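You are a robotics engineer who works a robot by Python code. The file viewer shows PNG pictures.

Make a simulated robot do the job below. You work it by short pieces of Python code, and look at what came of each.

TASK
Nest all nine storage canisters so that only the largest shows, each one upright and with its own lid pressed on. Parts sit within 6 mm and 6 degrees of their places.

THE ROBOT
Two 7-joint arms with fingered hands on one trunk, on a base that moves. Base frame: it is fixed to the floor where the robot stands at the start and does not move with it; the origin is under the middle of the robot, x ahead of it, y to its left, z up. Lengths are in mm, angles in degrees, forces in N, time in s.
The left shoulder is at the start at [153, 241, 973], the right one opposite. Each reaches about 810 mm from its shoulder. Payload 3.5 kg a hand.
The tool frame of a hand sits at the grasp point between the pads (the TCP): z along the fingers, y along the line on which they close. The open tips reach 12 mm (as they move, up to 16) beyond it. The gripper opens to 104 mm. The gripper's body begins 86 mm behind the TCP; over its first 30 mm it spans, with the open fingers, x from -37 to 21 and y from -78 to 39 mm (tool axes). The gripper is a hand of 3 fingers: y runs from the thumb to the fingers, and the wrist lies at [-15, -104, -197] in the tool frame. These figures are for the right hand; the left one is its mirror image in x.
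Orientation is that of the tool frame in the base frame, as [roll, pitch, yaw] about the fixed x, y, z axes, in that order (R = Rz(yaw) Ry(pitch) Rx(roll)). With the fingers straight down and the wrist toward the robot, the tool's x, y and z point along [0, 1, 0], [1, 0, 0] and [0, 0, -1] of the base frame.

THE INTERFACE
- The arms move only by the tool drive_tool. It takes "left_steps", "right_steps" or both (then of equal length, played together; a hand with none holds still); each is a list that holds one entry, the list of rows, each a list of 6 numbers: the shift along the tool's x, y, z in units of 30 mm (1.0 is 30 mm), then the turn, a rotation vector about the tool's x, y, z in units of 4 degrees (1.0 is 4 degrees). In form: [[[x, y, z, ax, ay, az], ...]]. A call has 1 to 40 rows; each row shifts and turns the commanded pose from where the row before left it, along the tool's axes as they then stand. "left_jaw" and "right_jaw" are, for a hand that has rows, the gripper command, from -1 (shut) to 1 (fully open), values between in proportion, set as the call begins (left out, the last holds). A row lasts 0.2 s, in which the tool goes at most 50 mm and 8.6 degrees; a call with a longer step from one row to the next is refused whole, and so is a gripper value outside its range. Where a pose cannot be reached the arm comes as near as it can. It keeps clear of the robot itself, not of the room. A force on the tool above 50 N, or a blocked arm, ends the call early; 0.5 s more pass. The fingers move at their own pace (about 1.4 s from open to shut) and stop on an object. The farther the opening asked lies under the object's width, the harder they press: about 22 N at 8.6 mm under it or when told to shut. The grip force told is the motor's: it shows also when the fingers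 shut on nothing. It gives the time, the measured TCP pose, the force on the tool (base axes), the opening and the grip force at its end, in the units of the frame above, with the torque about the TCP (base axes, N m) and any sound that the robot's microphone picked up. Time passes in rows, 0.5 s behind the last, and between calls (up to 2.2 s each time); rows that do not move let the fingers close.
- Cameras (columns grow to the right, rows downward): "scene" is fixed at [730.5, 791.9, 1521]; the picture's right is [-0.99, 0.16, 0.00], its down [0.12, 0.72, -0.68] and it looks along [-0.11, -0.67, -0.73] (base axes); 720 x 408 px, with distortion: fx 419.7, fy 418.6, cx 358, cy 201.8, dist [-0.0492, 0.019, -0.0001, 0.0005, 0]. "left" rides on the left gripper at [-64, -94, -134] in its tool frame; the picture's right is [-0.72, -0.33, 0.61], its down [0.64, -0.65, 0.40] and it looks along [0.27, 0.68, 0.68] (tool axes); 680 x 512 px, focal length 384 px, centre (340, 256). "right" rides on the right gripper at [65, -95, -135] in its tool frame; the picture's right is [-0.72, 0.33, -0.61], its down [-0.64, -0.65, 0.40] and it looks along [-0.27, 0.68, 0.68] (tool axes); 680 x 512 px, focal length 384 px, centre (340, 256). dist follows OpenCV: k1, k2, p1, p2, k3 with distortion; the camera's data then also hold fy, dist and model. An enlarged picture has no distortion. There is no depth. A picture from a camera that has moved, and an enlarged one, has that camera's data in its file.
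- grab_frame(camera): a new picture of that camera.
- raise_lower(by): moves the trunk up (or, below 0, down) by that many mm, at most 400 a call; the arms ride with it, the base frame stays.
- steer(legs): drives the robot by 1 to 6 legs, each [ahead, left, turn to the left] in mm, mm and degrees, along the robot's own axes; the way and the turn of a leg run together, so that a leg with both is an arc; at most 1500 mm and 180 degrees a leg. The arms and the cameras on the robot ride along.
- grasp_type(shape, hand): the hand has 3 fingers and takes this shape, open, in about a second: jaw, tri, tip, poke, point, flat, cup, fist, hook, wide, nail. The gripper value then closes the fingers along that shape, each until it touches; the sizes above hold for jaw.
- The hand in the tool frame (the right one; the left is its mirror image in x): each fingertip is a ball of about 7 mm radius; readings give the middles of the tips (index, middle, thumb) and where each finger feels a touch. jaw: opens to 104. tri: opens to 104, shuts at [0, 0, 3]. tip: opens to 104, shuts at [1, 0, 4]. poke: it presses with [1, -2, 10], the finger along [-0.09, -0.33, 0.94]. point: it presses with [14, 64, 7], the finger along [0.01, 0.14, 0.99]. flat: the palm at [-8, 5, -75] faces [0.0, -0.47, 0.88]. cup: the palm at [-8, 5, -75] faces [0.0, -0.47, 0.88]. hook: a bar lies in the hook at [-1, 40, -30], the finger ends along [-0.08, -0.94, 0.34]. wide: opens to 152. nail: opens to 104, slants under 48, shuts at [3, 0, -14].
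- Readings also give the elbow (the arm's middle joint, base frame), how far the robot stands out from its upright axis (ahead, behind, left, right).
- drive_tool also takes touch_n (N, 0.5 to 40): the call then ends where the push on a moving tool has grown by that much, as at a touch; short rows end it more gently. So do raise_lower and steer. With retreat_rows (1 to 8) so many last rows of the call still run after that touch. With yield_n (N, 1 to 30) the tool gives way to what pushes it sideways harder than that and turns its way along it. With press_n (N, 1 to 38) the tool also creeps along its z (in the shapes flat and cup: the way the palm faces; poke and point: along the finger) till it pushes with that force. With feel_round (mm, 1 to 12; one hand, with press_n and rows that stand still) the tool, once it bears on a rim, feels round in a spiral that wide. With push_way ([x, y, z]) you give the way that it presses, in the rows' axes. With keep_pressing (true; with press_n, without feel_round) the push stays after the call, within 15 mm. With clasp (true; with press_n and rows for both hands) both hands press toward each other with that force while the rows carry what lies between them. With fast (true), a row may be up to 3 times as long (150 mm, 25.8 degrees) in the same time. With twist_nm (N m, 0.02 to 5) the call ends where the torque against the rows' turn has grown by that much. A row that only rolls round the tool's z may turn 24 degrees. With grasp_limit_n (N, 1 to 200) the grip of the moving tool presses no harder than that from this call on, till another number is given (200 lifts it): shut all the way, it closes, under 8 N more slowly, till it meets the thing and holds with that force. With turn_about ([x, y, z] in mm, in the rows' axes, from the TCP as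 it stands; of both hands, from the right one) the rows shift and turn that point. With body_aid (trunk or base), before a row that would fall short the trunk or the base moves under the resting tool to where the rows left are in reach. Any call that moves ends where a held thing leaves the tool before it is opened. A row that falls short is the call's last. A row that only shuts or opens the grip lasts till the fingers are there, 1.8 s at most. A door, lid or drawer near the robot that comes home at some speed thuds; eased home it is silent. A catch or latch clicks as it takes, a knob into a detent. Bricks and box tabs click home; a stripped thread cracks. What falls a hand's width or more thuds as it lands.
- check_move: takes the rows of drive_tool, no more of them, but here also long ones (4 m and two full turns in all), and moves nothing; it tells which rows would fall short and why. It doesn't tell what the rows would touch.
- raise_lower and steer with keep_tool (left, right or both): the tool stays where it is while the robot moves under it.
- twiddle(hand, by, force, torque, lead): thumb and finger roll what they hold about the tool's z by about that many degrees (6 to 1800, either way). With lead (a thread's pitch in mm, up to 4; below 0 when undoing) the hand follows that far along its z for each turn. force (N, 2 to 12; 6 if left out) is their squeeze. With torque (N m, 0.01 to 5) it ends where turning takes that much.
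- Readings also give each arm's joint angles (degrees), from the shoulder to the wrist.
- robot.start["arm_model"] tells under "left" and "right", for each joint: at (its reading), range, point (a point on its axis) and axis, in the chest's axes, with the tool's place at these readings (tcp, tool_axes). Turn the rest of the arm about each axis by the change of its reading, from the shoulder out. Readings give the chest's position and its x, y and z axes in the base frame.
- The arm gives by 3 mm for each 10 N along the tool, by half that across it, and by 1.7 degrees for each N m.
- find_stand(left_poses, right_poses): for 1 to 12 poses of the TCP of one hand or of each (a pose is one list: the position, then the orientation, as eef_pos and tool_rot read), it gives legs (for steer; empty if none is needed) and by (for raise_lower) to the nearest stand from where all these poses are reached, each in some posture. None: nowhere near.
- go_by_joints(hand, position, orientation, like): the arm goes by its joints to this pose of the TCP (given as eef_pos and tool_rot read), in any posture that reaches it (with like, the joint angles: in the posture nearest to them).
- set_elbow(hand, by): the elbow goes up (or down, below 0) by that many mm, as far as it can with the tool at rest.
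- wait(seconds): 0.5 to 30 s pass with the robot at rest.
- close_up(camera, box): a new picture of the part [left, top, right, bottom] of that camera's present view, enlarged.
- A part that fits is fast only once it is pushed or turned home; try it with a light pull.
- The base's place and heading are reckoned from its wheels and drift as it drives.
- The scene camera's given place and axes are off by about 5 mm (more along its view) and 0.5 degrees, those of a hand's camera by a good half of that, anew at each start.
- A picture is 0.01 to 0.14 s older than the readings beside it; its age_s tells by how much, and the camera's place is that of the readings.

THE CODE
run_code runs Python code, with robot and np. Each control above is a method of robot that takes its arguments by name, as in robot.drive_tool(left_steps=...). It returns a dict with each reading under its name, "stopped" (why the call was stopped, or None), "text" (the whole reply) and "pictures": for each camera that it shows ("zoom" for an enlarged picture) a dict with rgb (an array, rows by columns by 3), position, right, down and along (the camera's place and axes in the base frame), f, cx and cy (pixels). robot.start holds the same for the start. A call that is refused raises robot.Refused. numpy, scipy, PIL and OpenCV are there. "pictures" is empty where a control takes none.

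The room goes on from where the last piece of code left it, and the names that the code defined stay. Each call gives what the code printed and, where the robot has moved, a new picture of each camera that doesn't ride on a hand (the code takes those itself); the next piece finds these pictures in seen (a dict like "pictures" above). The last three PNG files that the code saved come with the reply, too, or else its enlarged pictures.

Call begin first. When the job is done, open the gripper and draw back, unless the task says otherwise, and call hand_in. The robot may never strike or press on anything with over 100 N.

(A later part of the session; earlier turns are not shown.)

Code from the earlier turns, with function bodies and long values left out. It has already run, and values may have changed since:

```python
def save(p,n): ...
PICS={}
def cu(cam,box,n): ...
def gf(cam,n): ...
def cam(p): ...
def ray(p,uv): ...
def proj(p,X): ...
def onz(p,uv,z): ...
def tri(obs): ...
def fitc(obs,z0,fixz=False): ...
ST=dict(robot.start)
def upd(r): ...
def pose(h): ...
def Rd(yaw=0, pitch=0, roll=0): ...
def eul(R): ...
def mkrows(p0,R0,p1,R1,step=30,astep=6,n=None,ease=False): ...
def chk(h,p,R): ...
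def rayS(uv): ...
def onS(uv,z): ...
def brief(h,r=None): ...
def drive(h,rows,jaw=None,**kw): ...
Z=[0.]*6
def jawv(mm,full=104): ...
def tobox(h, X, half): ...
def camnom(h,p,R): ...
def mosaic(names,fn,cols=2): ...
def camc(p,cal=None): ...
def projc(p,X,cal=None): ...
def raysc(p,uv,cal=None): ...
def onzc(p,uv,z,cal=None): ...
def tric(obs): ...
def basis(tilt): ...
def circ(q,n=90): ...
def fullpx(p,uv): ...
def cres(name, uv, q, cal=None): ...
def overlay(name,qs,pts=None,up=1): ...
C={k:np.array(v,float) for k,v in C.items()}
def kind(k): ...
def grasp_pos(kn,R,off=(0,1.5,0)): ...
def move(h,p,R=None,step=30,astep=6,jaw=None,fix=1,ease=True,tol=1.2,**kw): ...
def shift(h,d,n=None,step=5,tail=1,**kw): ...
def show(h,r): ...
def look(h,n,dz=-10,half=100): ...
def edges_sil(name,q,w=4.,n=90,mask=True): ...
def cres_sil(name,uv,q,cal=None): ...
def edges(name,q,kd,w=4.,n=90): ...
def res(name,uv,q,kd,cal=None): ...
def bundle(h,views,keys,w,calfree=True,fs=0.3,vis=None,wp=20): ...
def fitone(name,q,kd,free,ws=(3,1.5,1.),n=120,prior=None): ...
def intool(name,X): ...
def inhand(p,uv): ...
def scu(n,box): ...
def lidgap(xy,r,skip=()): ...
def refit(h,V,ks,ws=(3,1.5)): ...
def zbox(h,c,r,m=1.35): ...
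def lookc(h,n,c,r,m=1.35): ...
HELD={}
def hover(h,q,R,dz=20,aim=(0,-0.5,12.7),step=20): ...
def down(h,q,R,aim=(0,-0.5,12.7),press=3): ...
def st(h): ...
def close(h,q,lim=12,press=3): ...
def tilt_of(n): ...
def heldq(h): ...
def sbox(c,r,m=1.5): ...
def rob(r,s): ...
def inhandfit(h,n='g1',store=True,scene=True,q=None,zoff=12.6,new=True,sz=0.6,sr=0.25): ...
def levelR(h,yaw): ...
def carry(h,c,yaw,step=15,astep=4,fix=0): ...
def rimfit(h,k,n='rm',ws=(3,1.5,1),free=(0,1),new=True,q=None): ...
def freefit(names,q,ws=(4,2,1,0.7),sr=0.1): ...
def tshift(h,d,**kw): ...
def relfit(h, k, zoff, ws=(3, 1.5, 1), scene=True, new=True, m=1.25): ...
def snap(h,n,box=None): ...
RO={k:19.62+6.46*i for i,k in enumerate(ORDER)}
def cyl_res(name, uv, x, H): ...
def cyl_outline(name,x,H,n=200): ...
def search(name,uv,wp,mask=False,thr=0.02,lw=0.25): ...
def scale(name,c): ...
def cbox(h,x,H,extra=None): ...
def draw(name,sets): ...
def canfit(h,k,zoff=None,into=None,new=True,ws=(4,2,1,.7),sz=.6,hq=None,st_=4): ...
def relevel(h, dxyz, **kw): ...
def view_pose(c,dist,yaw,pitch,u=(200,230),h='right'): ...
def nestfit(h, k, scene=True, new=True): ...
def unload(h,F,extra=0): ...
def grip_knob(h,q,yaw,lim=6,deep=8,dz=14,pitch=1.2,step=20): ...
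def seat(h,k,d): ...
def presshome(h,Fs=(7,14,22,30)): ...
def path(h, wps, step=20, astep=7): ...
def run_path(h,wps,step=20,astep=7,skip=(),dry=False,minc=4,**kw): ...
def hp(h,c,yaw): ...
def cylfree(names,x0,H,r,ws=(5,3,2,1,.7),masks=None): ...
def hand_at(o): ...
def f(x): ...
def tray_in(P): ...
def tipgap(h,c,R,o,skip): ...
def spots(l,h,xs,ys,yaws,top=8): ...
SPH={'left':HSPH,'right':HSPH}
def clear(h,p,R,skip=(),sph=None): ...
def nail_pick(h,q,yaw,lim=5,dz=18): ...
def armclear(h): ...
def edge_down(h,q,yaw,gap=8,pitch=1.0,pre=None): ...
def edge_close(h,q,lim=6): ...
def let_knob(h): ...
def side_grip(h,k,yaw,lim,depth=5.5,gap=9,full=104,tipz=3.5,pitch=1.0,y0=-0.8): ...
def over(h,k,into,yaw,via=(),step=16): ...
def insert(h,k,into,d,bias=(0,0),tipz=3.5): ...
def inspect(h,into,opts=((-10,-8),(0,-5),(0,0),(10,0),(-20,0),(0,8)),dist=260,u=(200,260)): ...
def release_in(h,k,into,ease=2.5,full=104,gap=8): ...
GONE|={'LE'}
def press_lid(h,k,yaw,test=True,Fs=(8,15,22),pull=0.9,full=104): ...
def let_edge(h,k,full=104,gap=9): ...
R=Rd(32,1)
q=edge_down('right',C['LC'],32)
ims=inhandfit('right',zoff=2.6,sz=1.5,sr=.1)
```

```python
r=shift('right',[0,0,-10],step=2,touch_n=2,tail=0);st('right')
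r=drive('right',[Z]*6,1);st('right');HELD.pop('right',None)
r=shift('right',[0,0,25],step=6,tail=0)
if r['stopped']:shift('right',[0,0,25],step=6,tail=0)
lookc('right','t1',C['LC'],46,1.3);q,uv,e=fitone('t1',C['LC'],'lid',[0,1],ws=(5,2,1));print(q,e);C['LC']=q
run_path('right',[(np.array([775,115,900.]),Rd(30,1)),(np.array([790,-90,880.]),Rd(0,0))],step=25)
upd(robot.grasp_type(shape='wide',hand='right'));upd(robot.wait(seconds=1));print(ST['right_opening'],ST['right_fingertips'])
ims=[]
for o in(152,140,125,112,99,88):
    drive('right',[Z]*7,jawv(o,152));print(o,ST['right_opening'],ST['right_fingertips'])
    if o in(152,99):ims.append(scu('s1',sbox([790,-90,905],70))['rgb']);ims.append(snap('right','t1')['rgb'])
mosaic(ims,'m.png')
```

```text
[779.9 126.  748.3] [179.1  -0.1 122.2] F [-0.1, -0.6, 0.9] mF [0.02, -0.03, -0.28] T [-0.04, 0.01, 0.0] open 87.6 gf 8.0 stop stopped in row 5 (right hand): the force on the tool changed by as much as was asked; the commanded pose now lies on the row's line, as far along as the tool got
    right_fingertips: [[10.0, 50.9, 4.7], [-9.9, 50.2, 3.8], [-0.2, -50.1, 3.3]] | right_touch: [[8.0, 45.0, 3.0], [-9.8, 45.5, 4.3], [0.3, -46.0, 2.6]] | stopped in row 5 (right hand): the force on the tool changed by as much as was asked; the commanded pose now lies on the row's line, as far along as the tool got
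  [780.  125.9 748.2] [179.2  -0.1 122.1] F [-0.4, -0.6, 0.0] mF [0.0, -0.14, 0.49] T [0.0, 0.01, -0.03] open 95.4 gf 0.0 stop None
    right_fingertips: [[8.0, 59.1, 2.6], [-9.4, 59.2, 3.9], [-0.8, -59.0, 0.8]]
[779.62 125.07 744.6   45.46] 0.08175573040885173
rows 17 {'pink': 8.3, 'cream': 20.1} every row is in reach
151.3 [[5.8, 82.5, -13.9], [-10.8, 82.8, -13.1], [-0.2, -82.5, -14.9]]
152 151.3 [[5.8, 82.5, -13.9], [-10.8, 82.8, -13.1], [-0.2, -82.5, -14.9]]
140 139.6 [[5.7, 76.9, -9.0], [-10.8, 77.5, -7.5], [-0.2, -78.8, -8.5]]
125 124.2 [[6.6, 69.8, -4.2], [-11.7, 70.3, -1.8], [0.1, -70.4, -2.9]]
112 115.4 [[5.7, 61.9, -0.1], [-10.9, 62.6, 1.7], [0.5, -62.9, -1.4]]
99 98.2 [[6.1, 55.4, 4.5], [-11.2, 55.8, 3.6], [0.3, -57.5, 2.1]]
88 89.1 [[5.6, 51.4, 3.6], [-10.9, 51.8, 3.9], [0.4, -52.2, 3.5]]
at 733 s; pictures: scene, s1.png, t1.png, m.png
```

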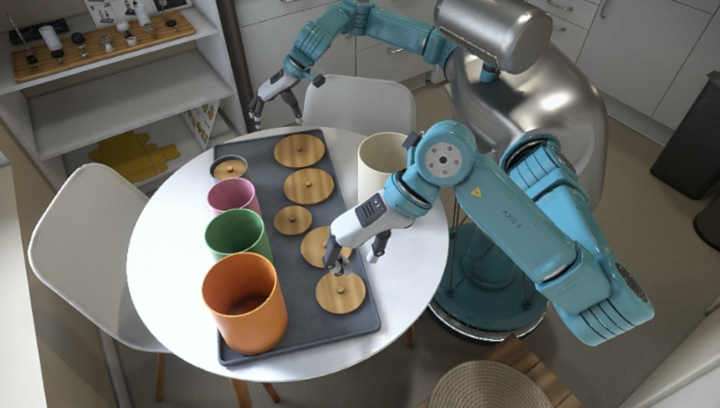

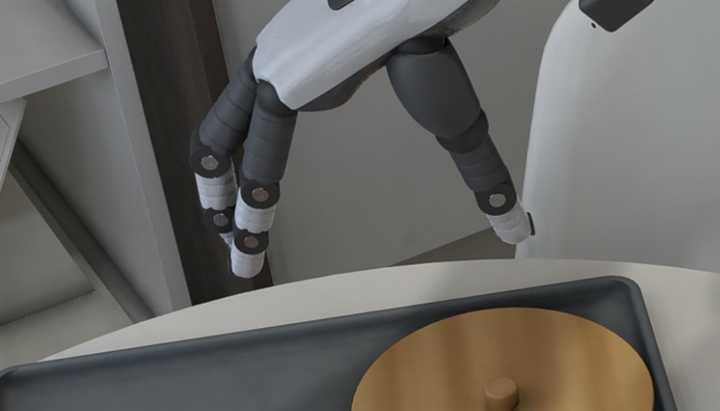

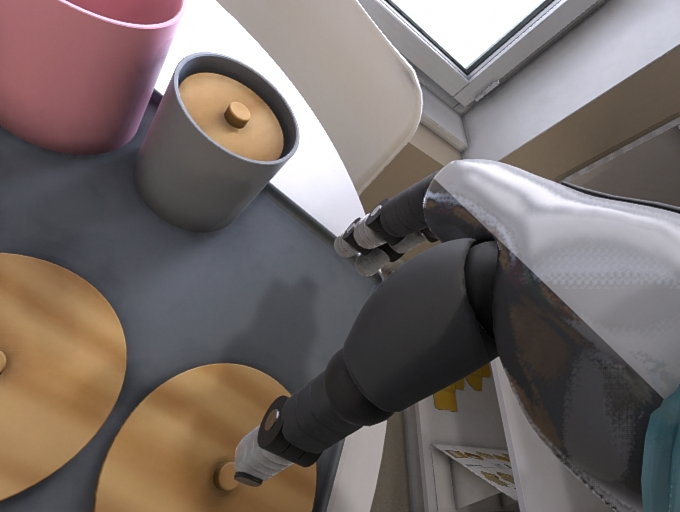

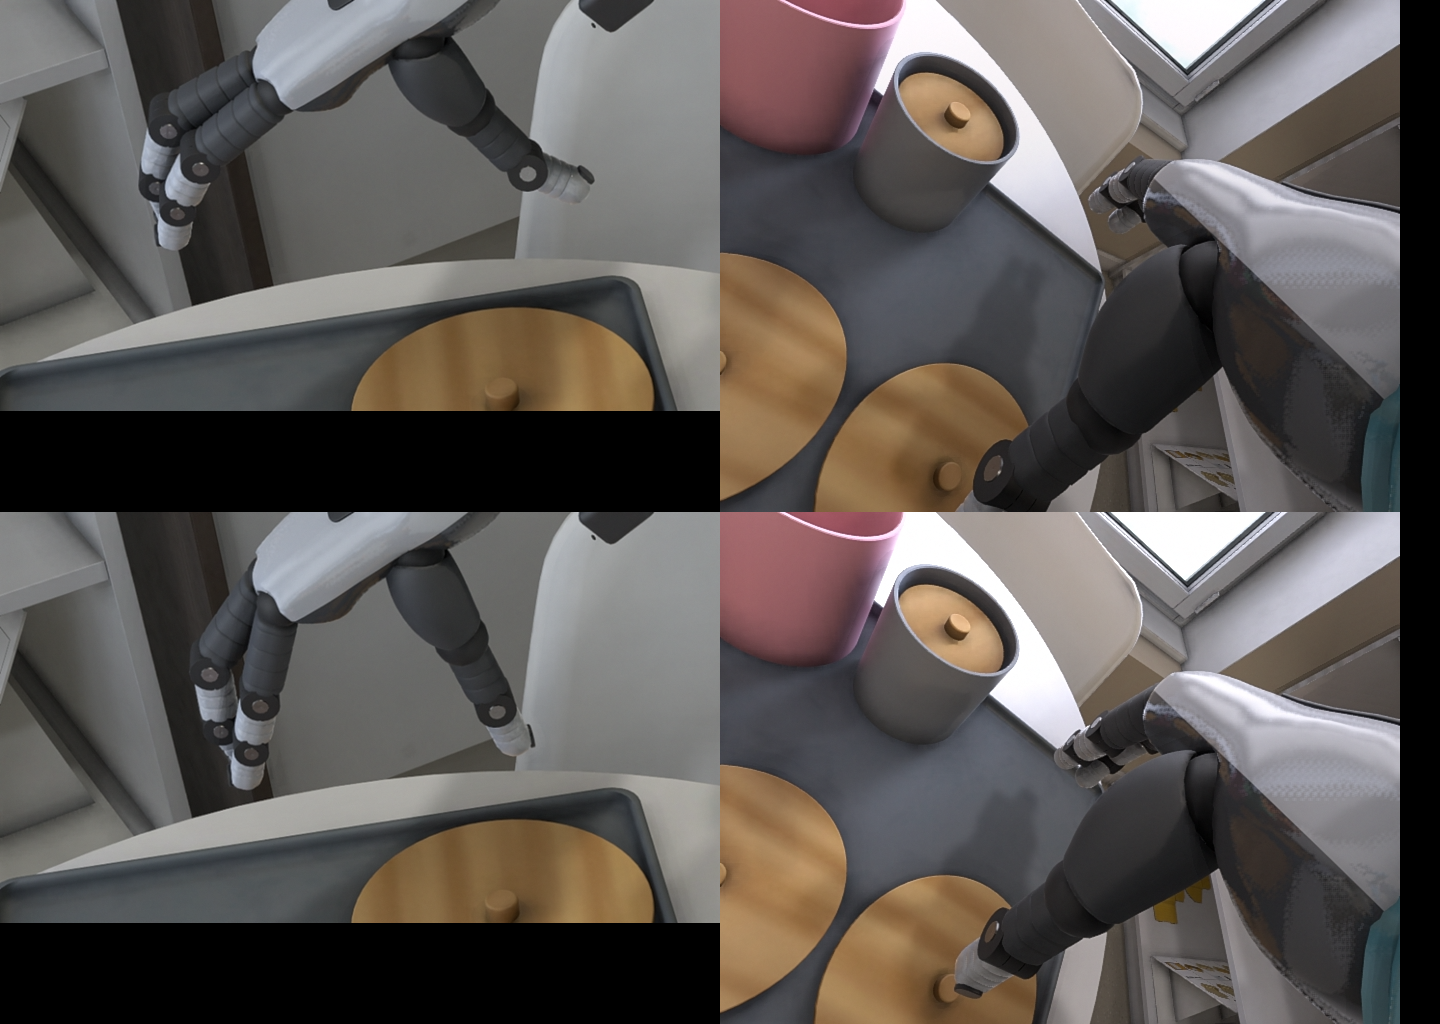

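```python
drive('right',[Z]*6,jawv(100,152));print(ST['right_fingertips']);SPH['right']=hand_at(99)
R=Rd(32,1)
run_path('right',[(np.array([790,60,920.]),Rd(25,1)),(C['LC'][:3]+[-3,0,120],R),(C['LC'][:3]+[0,0,50],R)],step=25)
def edge_down(h,q,yaw,gap=8,pitch=1.0,aim=(0,-0.6,3.5)):
    o=2*q[3]+gap;SPH[h]=hand_at(o);R=Rd(yaw,pitch);aim=np.array(aim)
    q,i0=hover(h,q,R,dz=22,aim=aim,step=12)
    p0,R0=PICS['h0']['tool'];d=q[:3]-R0@aim-p0
    shift(h,[d[0],d[1],d[2]+12],step=4,tail=1)
    lookc(h,'h1',q,q[3],1.3);q1,uv,e=fitone('h1',q,'lid',[0,1],ws=(2,1));p0,R0=PICS['h1']['tool'];d=q1[:3]-R0@aim-p0;print('  second look',d,round(e,3))
    if np.linalg.norm(d[:2])>0.8:shift(h,[d[0]*.8,d[1]*.8,0],n=1,tail=0)
    r=shift(h,[0,0,d[2]+2],step=2,tail=0,touch_n=3);st(h)
    r=drive(h,[Z]*7,press_n=1.5);st(h)
    return q1
q=edge_down('right',C['LC'],32,aim=(-1.2,-0.6,3.5),pitch=0.6)
ims=edge_close('right',q,lim=5)
upd(robot.wait(seconds=6));st('right')
ims=inhandfit('right',zoff=3.3,sz=1.5,sr=.1);mosaic(ims,'m.png')
```

```text
[[5.7, 56.4, 2.7], [-11.5, 57.5, 3.6], [0.6, -58.7, 2.1]]
rows 16 {'pink': 9.1, 'cream': 23.4} every row is in reach
seen [779.74 124.67 744.6   45.46] 55 0.044 shift [ 0.12 -0.4 ]
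  second look [ -0.76   0.4  -11.32] 0.096
  [780.1 125.4 751.6] [179.3   0.  122.2] F [-0.9, -0.3, -0.5] mF [-0.24, 0.36, 0.09] T [-0.03, -0.03, -0.02] open 101.4 gf 0.0 stop None
    right_fingertips: [[5.7, 56.4, 2.7], [-11.5, 57.5, 3.6], [0.6, -58.7, 2.1]]
  [781.4 125.7 746.6] [179.2   0.2 122.1] F [-0.3, 0.0, 2.0] mF [-0.11, 0.0, 0.61] T [0.04, -0.1, -0.03] open 101.1 gf 0.0 stop None
    right_fingertips: [[5.7, 56.4, 2.7], [-11.5, 57.5, 3.6], [0.6, -58.7, 2.1]] | right_touch: [-, [-8.1, 59.5, 12.2], -]
  [779.  125.6 747.7] [179.4   0.2 122.2] F [-0.5, -0.6, -0.2] mF [-0.29, -0.03, 1.39] T [0.03, -0.01, -0.01] open 88.9 gf 5.2 stop None
    right_fingertips: [[5.6, 48.0, 5.0], [-11.2, 47.8, 4.1], [0.4, -54.5, 3.1]] | right_touch: [[3.8, 43.2, 4.4], [-11.1, 43.0, 4.6], [0.4, -47.7, 3.2]]
  [779.9 126.9 755.3] [179.5   0.4 122.2] F [-0.8, -0.2, -0.2] mF [-0.19, -0.1, -0.42] T [-0.01, -0.01, 0.02] open 87.5 gf 5.2 stop None
    right_fingertips: [[6.3, 47.5, 4.6], [-11.2, 47.8, 4.1], [-0.7, -54.8, 3.8]] | right_touch: [[4.3, 42.1, 4.4], [-9.5, 42.3, 3.6], [-1.9, -46.9, 2.8]]
held [778.13 123.31 753.86  45.45  -0.01   0.95] [87, 106] 0.043 off [-1.44 -3.58  2.55] sc [ 0.31 -1.14  0.97]
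  [779.9 127.  755.1] [179.4   0.3 122.2] F [0.2, -0.3, -0.2] mF [0.0, 0.04, -0.18] T [-0.01, 0.01, 0.0] open 88.7 gf 5.7 stop None
    right_fingertips: [[6.4, 46.4, 3.5], [-11.2, 47.8, 4.1], [1.3, -53.7, 2.8]] | right_touch: [[6.1, 42.7, 4.0], [-10.4, 42.0, 4.0], [0.2, -47.8, 3.5]]
held [778.29 124.03 752.05  45.39   1.31  -0.05] [103, 108] 0.036 off [-1.01 -3.13  4.2 ] sc [-0.24 -1.93  1.61]
at 754 s; pictures: scene, g1.png, g1s.png, m.png
```

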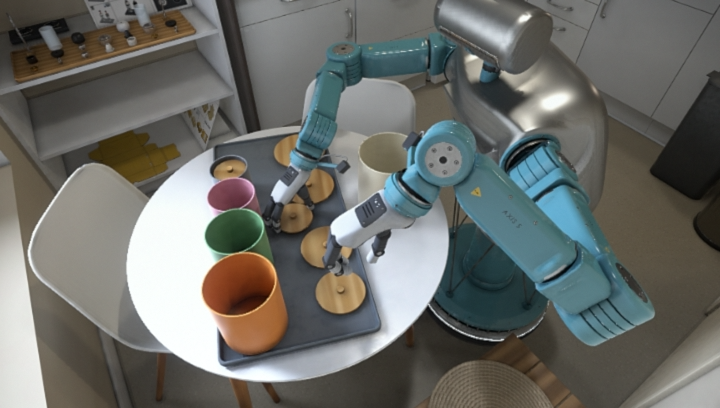

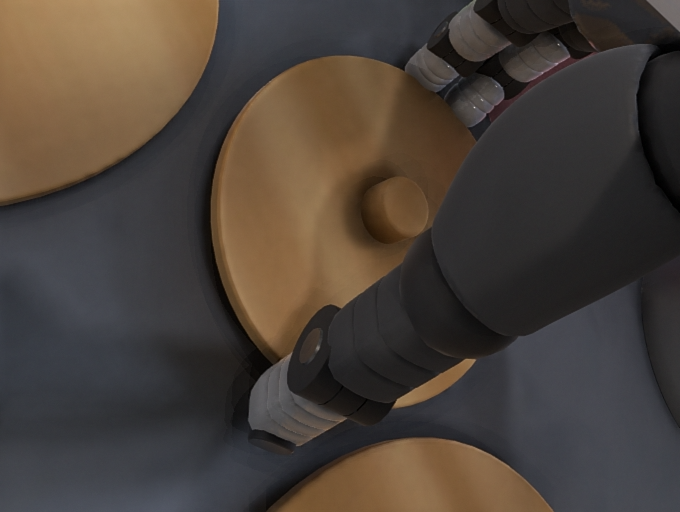

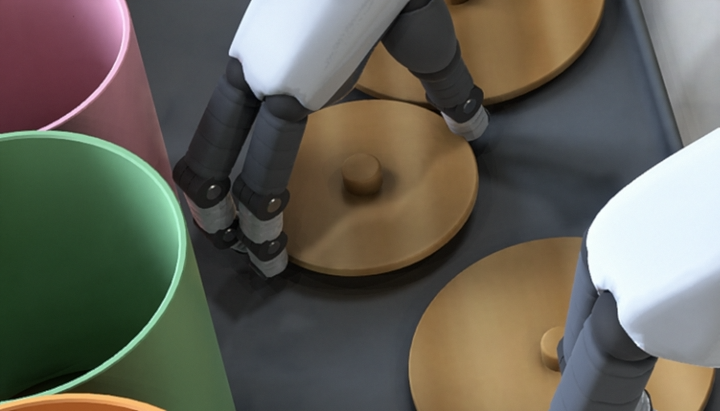

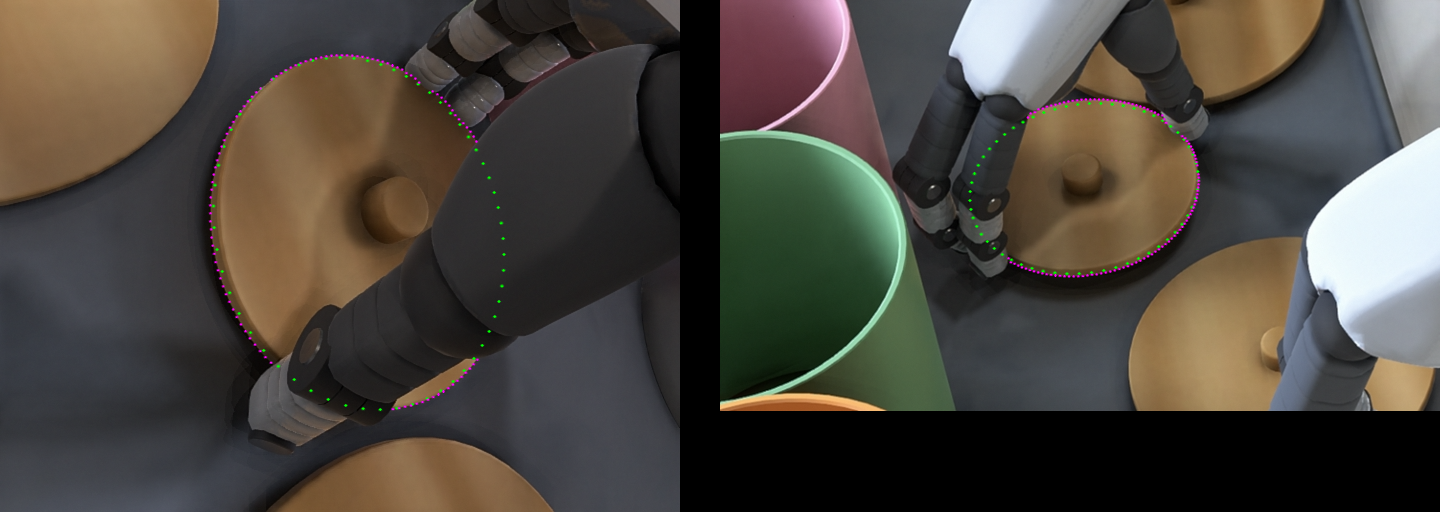

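```python
import inspect as _insp
print(C)
print(GONE, HELD)
print(pose('right'), pose('left'))
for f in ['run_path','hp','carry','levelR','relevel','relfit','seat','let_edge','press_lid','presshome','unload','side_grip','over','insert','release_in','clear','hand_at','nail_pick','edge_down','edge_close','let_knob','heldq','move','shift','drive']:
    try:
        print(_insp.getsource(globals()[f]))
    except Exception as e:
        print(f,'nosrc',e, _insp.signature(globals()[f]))
```

```text
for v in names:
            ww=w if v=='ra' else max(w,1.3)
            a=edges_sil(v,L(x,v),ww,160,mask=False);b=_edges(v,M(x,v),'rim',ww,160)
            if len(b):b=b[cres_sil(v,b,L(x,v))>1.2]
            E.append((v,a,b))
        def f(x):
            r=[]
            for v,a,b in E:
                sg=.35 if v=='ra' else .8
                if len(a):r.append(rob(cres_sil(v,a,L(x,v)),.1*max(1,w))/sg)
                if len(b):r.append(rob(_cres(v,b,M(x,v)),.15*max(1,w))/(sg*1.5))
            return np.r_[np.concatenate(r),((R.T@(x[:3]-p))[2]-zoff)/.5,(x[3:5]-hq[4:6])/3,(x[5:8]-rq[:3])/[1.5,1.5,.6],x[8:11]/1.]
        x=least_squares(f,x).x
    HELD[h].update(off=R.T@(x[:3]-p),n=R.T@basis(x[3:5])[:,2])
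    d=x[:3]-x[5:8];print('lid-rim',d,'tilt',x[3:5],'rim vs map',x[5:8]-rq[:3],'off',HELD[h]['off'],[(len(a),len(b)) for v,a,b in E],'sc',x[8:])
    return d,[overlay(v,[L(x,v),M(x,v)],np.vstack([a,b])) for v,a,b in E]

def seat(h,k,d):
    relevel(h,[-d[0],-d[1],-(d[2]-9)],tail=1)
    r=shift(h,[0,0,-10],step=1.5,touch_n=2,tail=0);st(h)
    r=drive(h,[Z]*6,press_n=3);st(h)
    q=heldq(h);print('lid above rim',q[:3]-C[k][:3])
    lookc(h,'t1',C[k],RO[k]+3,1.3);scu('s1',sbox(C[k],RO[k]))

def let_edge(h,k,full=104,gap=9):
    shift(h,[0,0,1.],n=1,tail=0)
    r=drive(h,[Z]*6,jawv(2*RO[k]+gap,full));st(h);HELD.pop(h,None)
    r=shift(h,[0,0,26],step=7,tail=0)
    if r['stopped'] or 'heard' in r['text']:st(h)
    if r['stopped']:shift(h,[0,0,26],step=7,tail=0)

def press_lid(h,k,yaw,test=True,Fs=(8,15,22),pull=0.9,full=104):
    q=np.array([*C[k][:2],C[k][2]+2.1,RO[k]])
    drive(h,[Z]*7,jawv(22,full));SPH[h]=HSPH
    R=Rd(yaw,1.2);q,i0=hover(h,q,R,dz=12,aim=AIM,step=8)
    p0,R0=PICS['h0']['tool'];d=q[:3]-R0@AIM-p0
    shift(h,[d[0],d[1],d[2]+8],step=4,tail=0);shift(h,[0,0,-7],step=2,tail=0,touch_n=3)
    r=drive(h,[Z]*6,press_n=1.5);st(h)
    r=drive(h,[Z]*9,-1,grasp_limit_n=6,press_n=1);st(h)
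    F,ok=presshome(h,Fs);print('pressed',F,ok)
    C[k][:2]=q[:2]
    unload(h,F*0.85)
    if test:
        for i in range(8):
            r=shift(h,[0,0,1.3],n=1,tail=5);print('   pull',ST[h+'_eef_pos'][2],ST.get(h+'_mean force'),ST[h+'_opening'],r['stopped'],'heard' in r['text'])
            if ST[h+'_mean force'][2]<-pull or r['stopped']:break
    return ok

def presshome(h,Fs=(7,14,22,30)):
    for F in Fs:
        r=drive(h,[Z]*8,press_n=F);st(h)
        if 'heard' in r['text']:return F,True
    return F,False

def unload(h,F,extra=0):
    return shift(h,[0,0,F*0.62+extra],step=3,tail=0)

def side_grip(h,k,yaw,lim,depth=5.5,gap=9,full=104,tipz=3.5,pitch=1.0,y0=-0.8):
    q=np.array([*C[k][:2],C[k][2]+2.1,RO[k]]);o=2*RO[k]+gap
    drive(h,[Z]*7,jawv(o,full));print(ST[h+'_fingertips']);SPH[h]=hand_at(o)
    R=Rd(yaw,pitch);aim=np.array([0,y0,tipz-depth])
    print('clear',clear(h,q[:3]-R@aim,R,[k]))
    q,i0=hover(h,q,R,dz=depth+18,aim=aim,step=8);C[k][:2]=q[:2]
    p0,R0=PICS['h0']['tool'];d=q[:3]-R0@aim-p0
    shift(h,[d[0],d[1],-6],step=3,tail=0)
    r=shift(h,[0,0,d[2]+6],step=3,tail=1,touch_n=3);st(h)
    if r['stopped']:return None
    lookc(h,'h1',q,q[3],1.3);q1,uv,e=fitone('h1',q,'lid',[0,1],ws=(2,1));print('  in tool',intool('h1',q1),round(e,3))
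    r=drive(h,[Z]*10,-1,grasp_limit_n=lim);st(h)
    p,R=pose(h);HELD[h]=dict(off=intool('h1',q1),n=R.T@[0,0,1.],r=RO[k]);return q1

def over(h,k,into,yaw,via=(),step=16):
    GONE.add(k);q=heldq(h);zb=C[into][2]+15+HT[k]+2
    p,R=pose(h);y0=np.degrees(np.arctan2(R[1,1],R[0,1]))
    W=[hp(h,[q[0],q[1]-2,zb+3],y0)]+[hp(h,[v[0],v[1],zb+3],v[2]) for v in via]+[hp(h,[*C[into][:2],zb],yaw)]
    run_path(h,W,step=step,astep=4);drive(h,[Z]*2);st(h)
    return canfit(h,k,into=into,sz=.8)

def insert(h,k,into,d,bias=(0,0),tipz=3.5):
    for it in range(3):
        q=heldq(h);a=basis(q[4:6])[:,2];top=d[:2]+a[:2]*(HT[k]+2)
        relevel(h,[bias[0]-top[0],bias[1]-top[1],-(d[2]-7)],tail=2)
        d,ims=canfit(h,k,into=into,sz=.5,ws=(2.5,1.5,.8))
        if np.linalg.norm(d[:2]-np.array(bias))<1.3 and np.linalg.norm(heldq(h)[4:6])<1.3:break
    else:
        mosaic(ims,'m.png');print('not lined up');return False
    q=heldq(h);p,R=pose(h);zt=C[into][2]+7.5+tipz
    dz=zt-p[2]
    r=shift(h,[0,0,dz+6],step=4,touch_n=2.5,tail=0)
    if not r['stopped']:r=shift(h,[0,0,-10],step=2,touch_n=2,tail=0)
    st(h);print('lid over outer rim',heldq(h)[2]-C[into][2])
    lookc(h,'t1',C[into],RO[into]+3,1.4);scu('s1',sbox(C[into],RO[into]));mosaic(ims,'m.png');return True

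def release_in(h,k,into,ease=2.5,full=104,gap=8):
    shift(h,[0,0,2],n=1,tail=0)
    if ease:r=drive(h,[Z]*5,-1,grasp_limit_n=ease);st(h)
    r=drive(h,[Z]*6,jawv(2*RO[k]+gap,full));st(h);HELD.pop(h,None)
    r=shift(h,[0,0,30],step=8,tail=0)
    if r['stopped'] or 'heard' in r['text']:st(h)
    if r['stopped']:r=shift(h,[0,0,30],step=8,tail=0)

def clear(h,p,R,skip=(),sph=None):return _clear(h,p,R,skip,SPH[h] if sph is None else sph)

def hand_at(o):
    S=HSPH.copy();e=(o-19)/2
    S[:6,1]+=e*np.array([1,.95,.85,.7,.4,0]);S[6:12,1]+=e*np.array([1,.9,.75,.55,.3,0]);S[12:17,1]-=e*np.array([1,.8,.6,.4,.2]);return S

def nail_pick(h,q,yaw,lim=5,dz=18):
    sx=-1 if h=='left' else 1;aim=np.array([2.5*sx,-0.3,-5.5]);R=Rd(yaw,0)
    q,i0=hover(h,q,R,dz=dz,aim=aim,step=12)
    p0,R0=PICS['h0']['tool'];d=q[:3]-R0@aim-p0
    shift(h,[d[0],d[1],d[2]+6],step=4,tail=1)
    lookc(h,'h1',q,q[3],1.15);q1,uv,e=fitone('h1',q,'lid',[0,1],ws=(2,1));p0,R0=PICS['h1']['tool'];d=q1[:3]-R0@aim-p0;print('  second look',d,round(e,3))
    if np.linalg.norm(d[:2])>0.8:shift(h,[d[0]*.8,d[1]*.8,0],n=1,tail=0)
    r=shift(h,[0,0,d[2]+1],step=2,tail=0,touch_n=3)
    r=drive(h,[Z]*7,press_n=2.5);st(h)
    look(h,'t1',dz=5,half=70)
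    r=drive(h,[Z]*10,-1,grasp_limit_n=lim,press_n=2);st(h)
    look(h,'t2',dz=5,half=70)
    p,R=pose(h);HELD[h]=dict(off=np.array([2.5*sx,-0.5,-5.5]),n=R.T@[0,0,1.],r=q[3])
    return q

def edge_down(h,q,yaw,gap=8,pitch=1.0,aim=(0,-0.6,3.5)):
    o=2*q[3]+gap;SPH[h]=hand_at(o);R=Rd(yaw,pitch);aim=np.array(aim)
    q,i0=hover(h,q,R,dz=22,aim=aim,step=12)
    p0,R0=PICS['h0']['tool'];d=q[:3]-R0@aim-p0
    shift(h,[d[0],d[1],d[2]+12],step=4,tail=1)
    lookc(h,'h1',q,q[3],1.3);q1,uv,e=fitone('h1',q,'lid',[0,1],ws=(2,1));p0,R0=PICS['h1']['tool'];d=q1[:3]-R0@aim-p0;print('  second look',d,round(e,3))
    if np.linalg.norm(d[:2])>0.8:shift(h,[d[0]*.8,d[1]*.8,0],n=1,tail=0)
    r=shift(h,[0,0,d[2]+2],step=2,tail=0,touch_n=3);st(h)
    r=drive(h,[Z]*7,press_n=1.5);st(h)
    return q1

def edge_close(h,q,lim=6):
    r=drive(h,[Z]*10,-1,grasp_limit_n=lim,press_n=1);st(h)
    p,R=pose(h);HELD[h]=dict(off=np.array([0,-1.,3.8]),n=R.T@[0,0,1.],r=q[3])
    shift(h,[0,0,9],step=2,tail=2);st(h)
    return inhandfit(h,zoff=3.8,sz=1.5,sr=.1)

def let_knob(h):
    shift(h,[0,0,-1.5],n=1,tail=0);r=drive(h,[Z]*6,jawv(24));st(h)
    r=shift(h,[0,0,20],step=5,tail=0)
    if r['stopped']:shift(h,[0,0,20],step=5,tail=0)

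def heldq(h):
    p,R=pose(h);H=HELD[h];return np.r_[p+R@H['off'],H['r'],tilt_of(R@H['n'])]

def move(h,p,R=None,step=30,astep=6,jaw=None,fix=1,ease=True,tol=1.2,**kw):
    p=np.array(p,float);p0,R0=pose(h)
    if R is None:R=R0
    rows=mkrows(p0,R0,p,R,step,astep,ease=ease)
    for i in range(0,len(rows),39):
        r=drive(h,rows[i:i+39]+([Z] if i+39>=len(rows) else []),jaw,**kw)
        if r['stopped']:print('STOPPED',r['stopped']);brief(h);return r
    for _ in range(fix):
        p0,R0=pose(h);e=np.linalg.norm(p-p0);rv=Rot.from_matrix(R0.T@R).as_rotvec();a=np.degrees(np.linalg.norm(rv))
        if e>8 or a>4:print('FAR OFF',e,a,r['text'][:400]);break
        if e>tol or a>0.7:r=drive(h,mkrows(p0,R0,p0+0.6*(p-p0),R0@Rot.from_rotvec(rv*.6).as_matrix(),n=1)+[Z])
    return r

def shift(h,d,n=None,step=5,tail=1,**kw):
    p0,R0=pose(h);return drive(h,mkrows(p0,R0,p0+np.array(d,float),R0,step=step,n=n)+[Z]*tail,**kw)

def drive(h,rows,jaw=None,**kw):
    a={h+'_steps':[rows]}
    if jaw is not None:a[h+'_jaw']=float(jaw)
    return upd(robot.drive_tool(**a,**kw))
at 754 s; pictures: none, as the robot has not moved
```

```python
print(C)
print(GONE, HELD)
print(pose('right'), pose('left'))
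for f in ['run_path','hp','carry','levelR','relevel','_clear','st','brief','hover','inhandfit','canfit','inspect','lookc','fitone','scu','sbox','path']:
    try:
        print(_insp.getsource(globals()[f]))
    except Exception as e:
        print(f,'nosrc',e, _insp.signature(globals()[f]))
```

```text
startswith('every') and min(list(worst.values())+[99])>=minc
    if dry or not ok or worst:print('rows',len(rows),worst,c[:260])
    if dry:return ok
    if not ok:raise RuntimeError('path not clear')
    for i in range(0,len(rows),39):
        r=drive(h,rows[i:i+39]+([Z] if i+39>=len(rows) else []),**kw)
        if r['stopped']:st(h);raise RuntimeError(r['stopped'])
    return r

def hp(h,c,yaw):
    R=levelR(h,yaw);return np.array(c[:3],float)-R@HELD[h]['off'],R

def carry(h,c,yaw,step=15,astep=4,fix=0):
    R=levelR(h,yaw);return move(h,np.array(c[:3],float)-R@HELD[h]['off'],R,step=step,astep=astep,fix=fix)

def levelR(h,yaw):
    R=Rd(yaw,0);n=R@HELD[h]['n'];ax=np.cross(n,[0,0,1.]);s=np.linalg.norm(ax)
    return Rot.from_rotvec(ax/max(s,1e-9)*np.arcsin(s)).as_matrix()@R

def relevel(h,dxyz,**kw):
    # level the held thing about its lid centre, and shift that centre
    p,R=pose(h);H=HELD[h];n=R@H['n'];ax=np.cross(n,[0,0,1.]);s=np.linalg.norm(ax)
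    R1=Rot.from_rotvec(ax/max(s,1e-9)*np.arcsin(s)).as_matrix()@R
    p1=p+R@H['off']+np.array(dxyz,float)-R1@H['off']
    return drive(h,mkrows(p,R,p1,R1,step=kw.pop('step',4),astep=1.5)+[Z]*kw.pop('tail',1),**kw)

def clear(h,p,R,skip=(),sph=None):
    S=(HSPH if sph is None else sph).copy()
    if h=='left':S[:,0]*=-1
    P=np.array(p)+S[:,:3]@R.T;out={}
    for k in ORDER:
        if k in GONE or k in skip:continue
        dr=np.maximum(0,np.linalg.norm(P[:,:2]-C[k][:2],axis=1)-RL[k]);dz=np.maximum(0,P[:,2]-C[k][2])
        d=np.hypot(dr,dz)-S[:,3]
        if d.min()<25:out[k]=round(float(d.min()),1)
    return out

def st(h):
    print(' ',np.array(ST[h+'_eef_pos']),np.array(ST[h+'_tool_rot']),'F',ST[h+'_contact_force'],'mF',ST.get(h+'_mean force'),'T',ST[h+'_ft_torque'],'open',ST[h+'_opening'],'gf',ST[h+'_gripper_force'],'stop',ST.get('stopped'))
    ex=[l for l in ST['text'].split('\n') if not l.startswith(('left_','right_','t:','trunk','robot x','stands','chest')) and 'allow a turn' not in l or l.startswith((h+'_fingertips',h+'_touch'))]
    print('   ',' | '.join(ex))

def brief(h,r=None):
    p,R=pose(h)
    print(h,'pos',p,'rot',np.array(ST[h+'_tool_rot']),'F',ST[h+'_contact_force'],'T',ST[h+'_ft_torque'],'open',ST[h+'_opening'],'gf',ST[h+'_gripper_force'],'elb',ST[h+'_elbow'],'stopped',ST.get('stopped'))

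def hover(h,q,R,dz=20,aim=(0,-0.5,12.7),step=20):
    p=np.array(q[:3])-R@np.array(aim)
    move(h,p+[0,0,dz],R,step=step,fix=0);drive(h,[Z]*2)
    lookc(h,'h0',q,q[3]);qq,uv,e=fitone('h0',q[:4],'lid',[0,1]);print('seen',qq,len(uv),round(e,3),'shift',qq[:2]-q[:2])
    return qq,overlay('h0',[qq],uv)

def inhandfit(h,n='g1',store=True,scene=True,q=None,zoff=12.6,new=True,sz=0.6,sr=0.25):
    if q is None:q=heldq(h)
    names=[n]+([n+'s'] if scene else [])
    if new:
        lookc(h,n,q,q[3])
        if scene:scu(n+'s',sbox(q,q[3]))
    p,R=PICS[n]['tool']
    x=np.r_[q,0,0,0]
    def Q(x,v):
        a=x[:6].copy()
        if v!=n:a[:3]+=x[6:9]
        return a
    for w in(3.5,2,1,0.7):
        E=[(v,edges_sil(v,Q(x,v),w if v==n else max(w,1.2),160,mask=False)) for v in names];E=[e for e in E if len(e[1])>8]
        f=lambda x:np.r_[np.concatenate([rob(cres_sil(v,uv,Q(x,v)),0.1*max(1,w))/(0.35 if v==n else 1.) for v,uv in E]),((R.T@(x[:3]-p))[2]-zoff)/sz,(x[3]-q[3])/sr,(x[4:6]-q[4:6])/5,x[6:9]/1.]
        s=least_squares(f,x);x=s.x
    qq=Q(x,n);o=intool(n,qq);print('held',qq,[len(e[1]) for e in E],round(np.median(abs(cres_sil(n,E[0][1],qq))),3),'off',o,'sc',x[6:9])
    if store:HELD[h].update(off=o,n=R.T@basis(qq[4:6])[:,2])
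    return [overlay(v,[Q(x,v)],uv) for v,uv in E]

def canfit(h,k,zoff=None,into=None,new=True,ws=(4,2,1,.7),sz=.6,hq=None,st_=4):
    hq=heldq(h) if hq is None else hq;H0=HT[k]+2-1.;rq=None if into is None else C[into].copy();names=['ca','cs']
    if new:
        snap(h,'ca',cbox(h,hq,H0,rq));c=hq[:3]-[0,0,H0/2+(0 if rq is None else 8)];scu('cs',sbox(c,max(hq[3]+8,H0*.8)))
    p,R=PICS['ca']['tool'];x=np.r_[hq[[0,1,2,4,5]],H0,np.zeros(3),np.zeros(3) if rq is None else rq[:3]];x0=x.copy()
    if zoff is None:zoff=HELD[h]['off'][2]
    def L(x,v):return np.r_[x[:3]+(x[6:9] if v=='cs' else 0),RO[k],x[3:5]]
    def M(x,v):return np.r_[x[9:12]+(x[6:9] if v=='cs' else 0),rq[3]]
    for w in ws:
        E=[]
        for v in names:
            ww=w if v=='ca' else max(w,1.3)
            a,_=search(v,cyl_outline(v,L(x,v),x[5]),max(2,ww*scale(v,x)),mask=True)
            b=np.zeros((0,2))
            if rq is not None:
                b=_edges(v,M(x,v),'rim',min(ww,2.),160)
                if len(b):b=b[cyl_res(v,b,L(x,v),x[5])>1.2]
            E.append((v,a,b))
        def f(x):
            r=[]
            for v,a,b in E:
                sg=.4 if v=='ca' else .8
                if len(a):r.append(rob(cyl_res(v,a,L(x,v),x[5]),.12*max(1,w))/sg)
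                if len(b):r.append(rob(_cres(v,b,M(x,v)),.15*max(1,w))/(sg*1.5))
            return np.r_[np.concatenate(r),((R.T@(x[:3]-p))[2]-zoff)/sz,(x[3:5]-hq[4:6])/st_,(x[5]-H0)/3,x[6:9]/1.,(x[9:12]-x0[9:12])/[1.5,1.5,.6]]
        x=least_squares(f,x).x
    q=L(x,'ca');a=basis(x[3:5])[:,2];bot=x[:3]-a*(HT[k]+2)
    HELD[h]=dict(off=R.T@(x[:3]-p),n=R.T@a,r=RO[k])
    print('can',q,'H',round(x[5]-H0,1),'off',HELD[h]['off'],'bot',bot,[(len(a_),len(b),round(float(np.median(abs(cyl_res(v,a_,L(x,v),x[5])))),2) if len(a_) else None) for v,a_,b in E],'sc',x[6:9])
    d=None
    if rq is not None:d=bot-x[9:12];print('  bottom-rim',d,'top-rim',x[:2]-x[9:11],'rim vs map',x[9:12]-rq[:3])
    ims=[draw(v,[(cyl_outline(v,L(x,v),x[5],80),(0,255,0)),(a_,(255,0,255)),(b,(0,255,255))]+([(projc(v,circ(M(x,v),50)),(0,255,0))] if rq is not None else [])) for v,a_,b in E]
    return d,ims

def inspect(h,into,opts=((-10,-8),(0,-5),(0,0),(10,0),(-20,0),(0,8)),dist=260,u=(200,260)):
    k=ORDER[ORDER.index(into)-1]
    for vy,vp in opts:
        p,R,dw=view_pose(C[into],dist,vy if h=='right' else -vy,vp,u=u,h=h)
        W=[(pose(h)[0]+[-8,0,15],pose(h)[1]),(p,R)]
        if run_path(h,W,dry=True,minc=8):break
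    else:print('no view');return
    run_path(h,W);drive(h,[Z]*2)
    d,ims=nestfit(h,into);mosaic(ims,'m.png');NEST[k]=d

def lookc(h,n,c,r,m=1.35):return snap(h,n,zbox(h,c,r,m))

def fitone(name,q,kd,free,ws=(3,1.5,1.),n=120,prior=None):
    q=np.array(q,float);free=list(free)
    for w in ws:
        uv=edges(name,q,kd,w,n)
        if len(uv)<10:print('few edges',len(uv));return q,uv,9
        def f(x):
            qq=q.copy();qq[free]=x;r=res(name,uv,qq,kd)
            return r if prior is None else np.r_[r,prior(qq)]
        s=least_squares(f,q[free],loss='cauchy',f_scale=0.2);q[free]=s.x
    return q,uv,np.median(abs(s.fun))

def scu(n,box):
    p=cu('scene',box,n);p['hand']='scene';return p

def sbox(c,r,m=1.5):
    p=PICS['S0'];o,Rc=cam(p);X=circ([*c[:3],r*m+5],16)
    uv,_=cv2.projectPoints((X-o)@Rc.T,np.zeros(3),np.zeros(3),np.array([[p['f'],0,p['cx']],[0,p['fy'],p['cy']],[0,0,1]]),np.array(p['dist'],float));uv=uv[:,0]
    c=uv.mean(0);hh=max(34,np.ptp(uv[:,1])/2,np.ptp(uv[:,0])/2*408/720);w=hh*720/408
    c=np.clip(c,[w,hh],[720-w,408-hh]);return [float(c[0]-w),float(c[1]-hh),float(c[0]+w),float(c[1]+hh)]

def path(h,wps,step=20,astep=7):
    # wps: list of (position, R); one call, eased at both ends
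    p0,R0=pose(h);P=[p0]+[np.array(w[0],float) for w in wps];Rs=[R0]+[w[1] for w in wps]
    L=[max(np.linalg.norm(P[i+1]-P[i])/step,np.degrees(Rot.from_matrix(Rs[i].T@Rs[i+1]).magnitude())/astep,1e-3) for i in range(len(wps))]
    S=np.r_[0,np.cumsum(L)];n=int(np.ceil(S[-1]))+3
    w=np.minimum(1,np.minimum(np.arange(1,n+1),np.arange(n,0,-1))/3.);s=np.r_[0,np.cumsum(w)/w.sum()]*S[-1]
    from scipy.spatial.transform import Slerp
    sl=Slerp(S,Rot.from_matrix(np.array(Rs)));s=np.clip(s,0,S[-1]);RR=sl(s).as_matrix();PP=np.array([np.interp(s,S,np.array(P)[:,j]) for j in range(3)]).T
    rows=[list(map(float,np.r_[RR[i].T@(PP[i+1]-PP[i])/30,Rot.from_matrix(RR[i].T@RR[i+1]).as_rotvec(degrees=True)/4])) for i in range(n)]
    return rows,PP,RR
at 754 s; pictures: none, as the robot has not moved
```

```python
print(C)
print(GONE, HELD)
print(pose('right'), pose('left'))
GONE|={'LC'}
q=heldq('right');print(q)
W=[hp('right',[q[0]-4,q[1],800],32),hp('right',[q[0]-4,q[1]-5,885],25),hp('right',[850,60,885],12),hp('right',[*C['grey'][:2],862],4)]
run_path('right',W,step=14,astep=4,skip=['grey'],dry=True)
```

```text
{'LA': array([ 745.21, -131.98,  744.6 ,   71.3 ]), 'LB': array([731.15,  13.77, 744.6 ,  64.84]), 'Lsmall': array([815.17, -48.17, 744.6 ,  26.08]), 'Ltiny': array([ 837.91, -178.7 ,  744.6 ,   19.62]), 'LC': array([779.62, 125.07, 744.6 ,  45.46]), 'red': array([835.53, -96.14, 766.9 ,  16.62]), 'white': array([826.59,  21.24, 784.83,  23.1 ]), 'yellow': array([937.68, -80.29, 820.69,  36.06]), 'grey': array([917.94,  13.39, 838.62,  42.54]), 'blue': array([ 927.53, -159.47,  802.76,   29.58]), 'pink': array([904.17, 122.31, 856.55,  49.02]), 'green': array([889.57, 243.25, 874.48,  55.5 ]), 'orange': array([873.84, 378.23, 892.41,  61.98]), 'cream': array([544. ,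  99. , 906. ,  68.5]), 'LD': array([708.63, 216.7 , 744.6 ,  58.38]), 'LE': array([837.39, -56.98, 744.6 ,  39.  ]), 'LF': array([693.91, 337.99, 744.6 ,  51.92]), 'LG': array([832.68, -53.6 , 744.6 ,  32.54])}
{'Ltiny', 'red', 'LE', 'Lsmall', 'yellow', 'blue', 'LG', 'white'} {'right': {'off': array([-1.01, -3.13,  4.2 ]), 'n': array([-0.03, -0.  , -1.  ]), 'r': np.float64(45.46)}}
(array([779.9, 127. , 755.1]), array([[-0.53,  0.85,  0.01],
       [ 0.85,  0.53,  0.  ],
       [-0.01,  0.01, -1.  ]])) (array([674.4, 440.8, 999.3]), array([[-0.17,  0.99,  0.  ],
       [ 0.99,  0.17, -0.01],
       [-0.01, -0.  , -1.  ]]))
[777.84 124.48 750.87  45.46   1.4   -0.08]
rows 26 {'pink': 9.8, 'cream': 19.5} every row is in reach
at 754 s; pictures: scene
```

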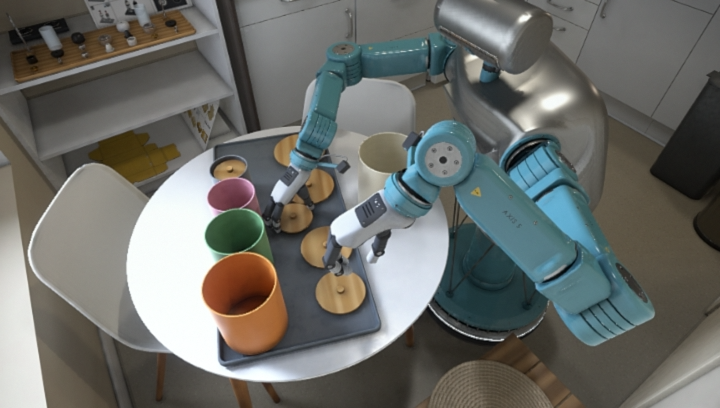

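```python
run_path('right',W,step=14,astep=4,skip=['grey']);drive('right',[Z]*2);st('right')
d,ims=relfit('right','grey',3.6);mosaic(ims,'m.png')
```

```text
rows 26 {'pink': 9.8, 'cream': 19.5} every row is in reach
  [921.4  14.5 867. ] [179.9   1.5  93.9] F [0.1, -0.4, 0.5] mF [-0.08, 0.34, 0.12] T [0.01, 0.02, -0.01] open 87.1 gf 5.5 stop None
    right_fingertips: [[6.4, 46.4, 3.5], [-11.2, 47.8, 4.1], [-0.2, -53.7, 2.6]] | right_touch: [[4.8, 42.4, 3.7], [-9.9, 41.3, 3.8], [0.3, -47.8, 2.8]]
lid-rim [ 0.94 -2.42 24.8 ] tilt [-0.42  0.84] rim vs map [ 0.05  1.67 -0.18] off [-1.51 -3.34  3.6 ] [(93, 49), (134, 67)] sc [-1.07 -0.84  0.75]
at 761 s; pictures: scene, ra.png, rs.png, m.png
```

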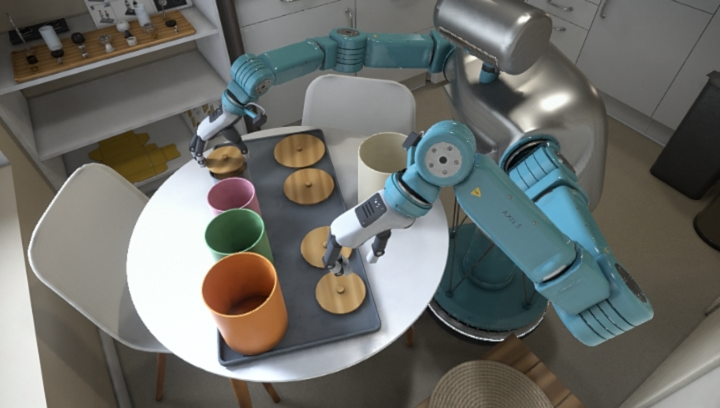

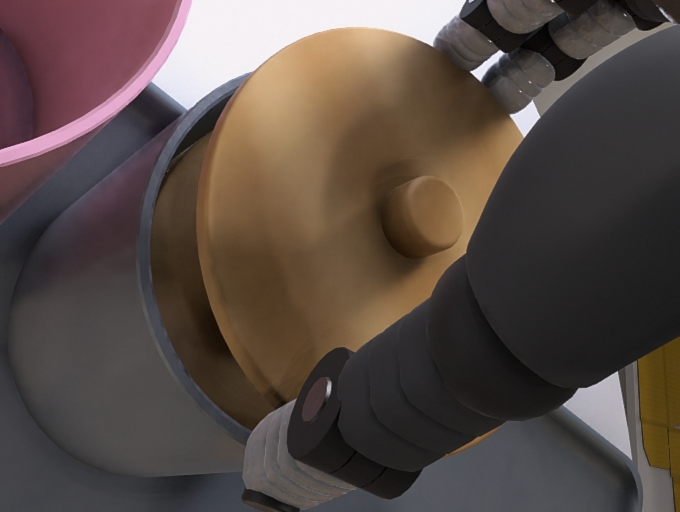

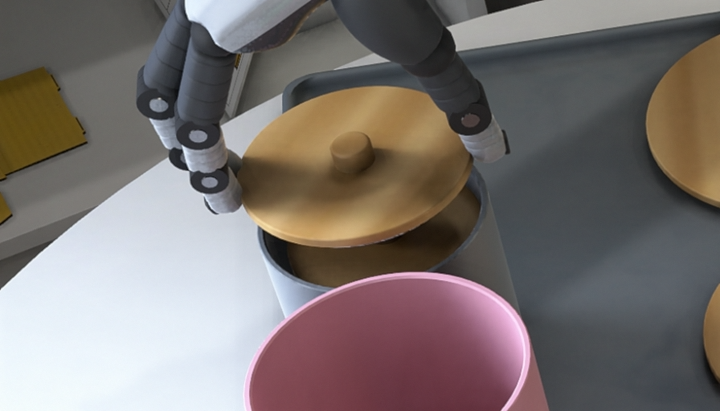

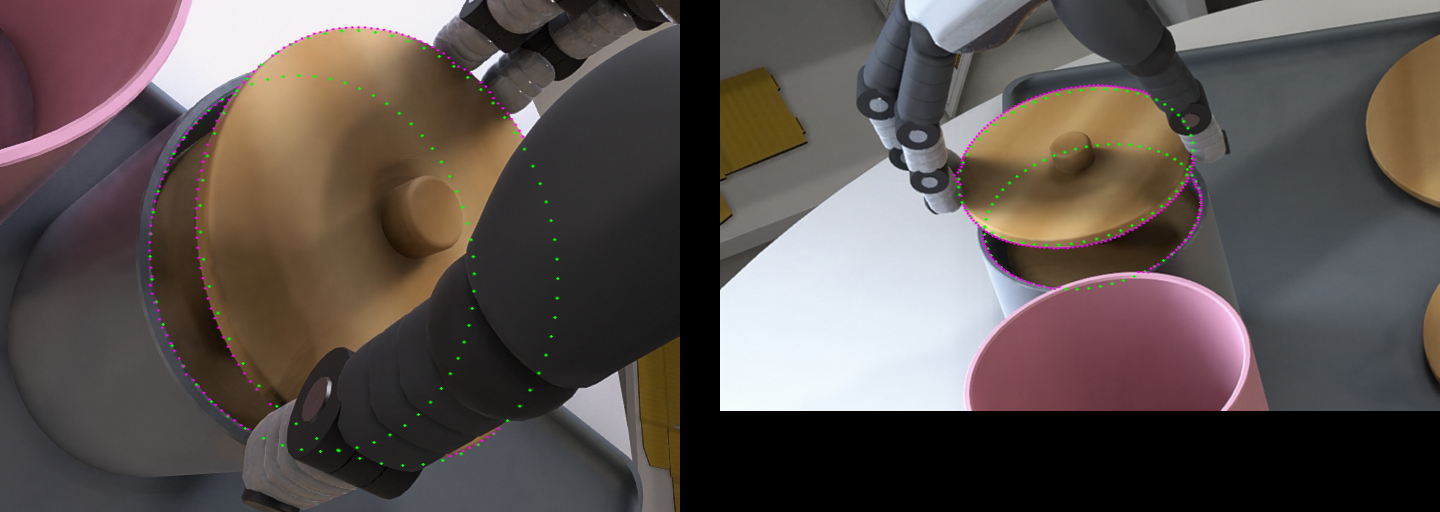

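```python
relevel('right',[-d[0],-d[1],-(d[2]-13)],tail=2)
d,ims=relfit('right','grey',3.6)
if np.linalg.norm(d[:2])<2.5: seat('right','grey',d)
```

```text
lid-rim [-1.41 -1.83 12.35] tilt [-0.17  0.41] rim vs map [-0.13  1.78 -0.13] off [-1.52 -3.4   3.54] [(96, 16), (135, 48)] sc [-0.74 -0.87  0.96]
  [922.   17.9 846.4] [179.4   0.8  94. ] F [-1.1, -1.2, 0.7] mF [-0.4, -0.16, -0.53] T [-0.01, 0.02, 0.0] open 87.0 gf 4.8 stop stopped in row 7 (right hand): the force on the tool changed by as much as was asked; the commanded pose now lies on the row's line, as far along as the tool got
    right_fingertips: [[6.4, 46.4, 3.5], [-10.8, 46.8, 4.3], [0.5, -54.4, 2.7]] | right_touch: [[4.8, 42.5, 3.5], [-10.1, 42.3, 4.0], [0.4, -48.9, 3.4]] | stopped in row 7 (right hand): the force on the tool changed by as much as was asked; the commanded pose now lies on the row's line, as far along as the tool got
  [921.3  17.4 845. ] [179.    1.1  94. ] F [0.0, 0.4, 1.6] mF [0.05, -0.3, 1.54] T [-0.07, 0.13, 0.0] open 88.2 gf 5.3 stop None
    right_fingertips: [[6.4, 46.4, 3.5], [-11.9, 46.5, 4.9], [0.5, -54.4, 2.7]] | right_touch: [[5.2, 42.5, 4.1], [-10.7, 42.2, 3.7], [0.2, -48.8, 3.1]]
lid above rim [0.14 2.19 2.81]
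at 766 s; pictures: scene, rs.png, t1.png, s1.png
```

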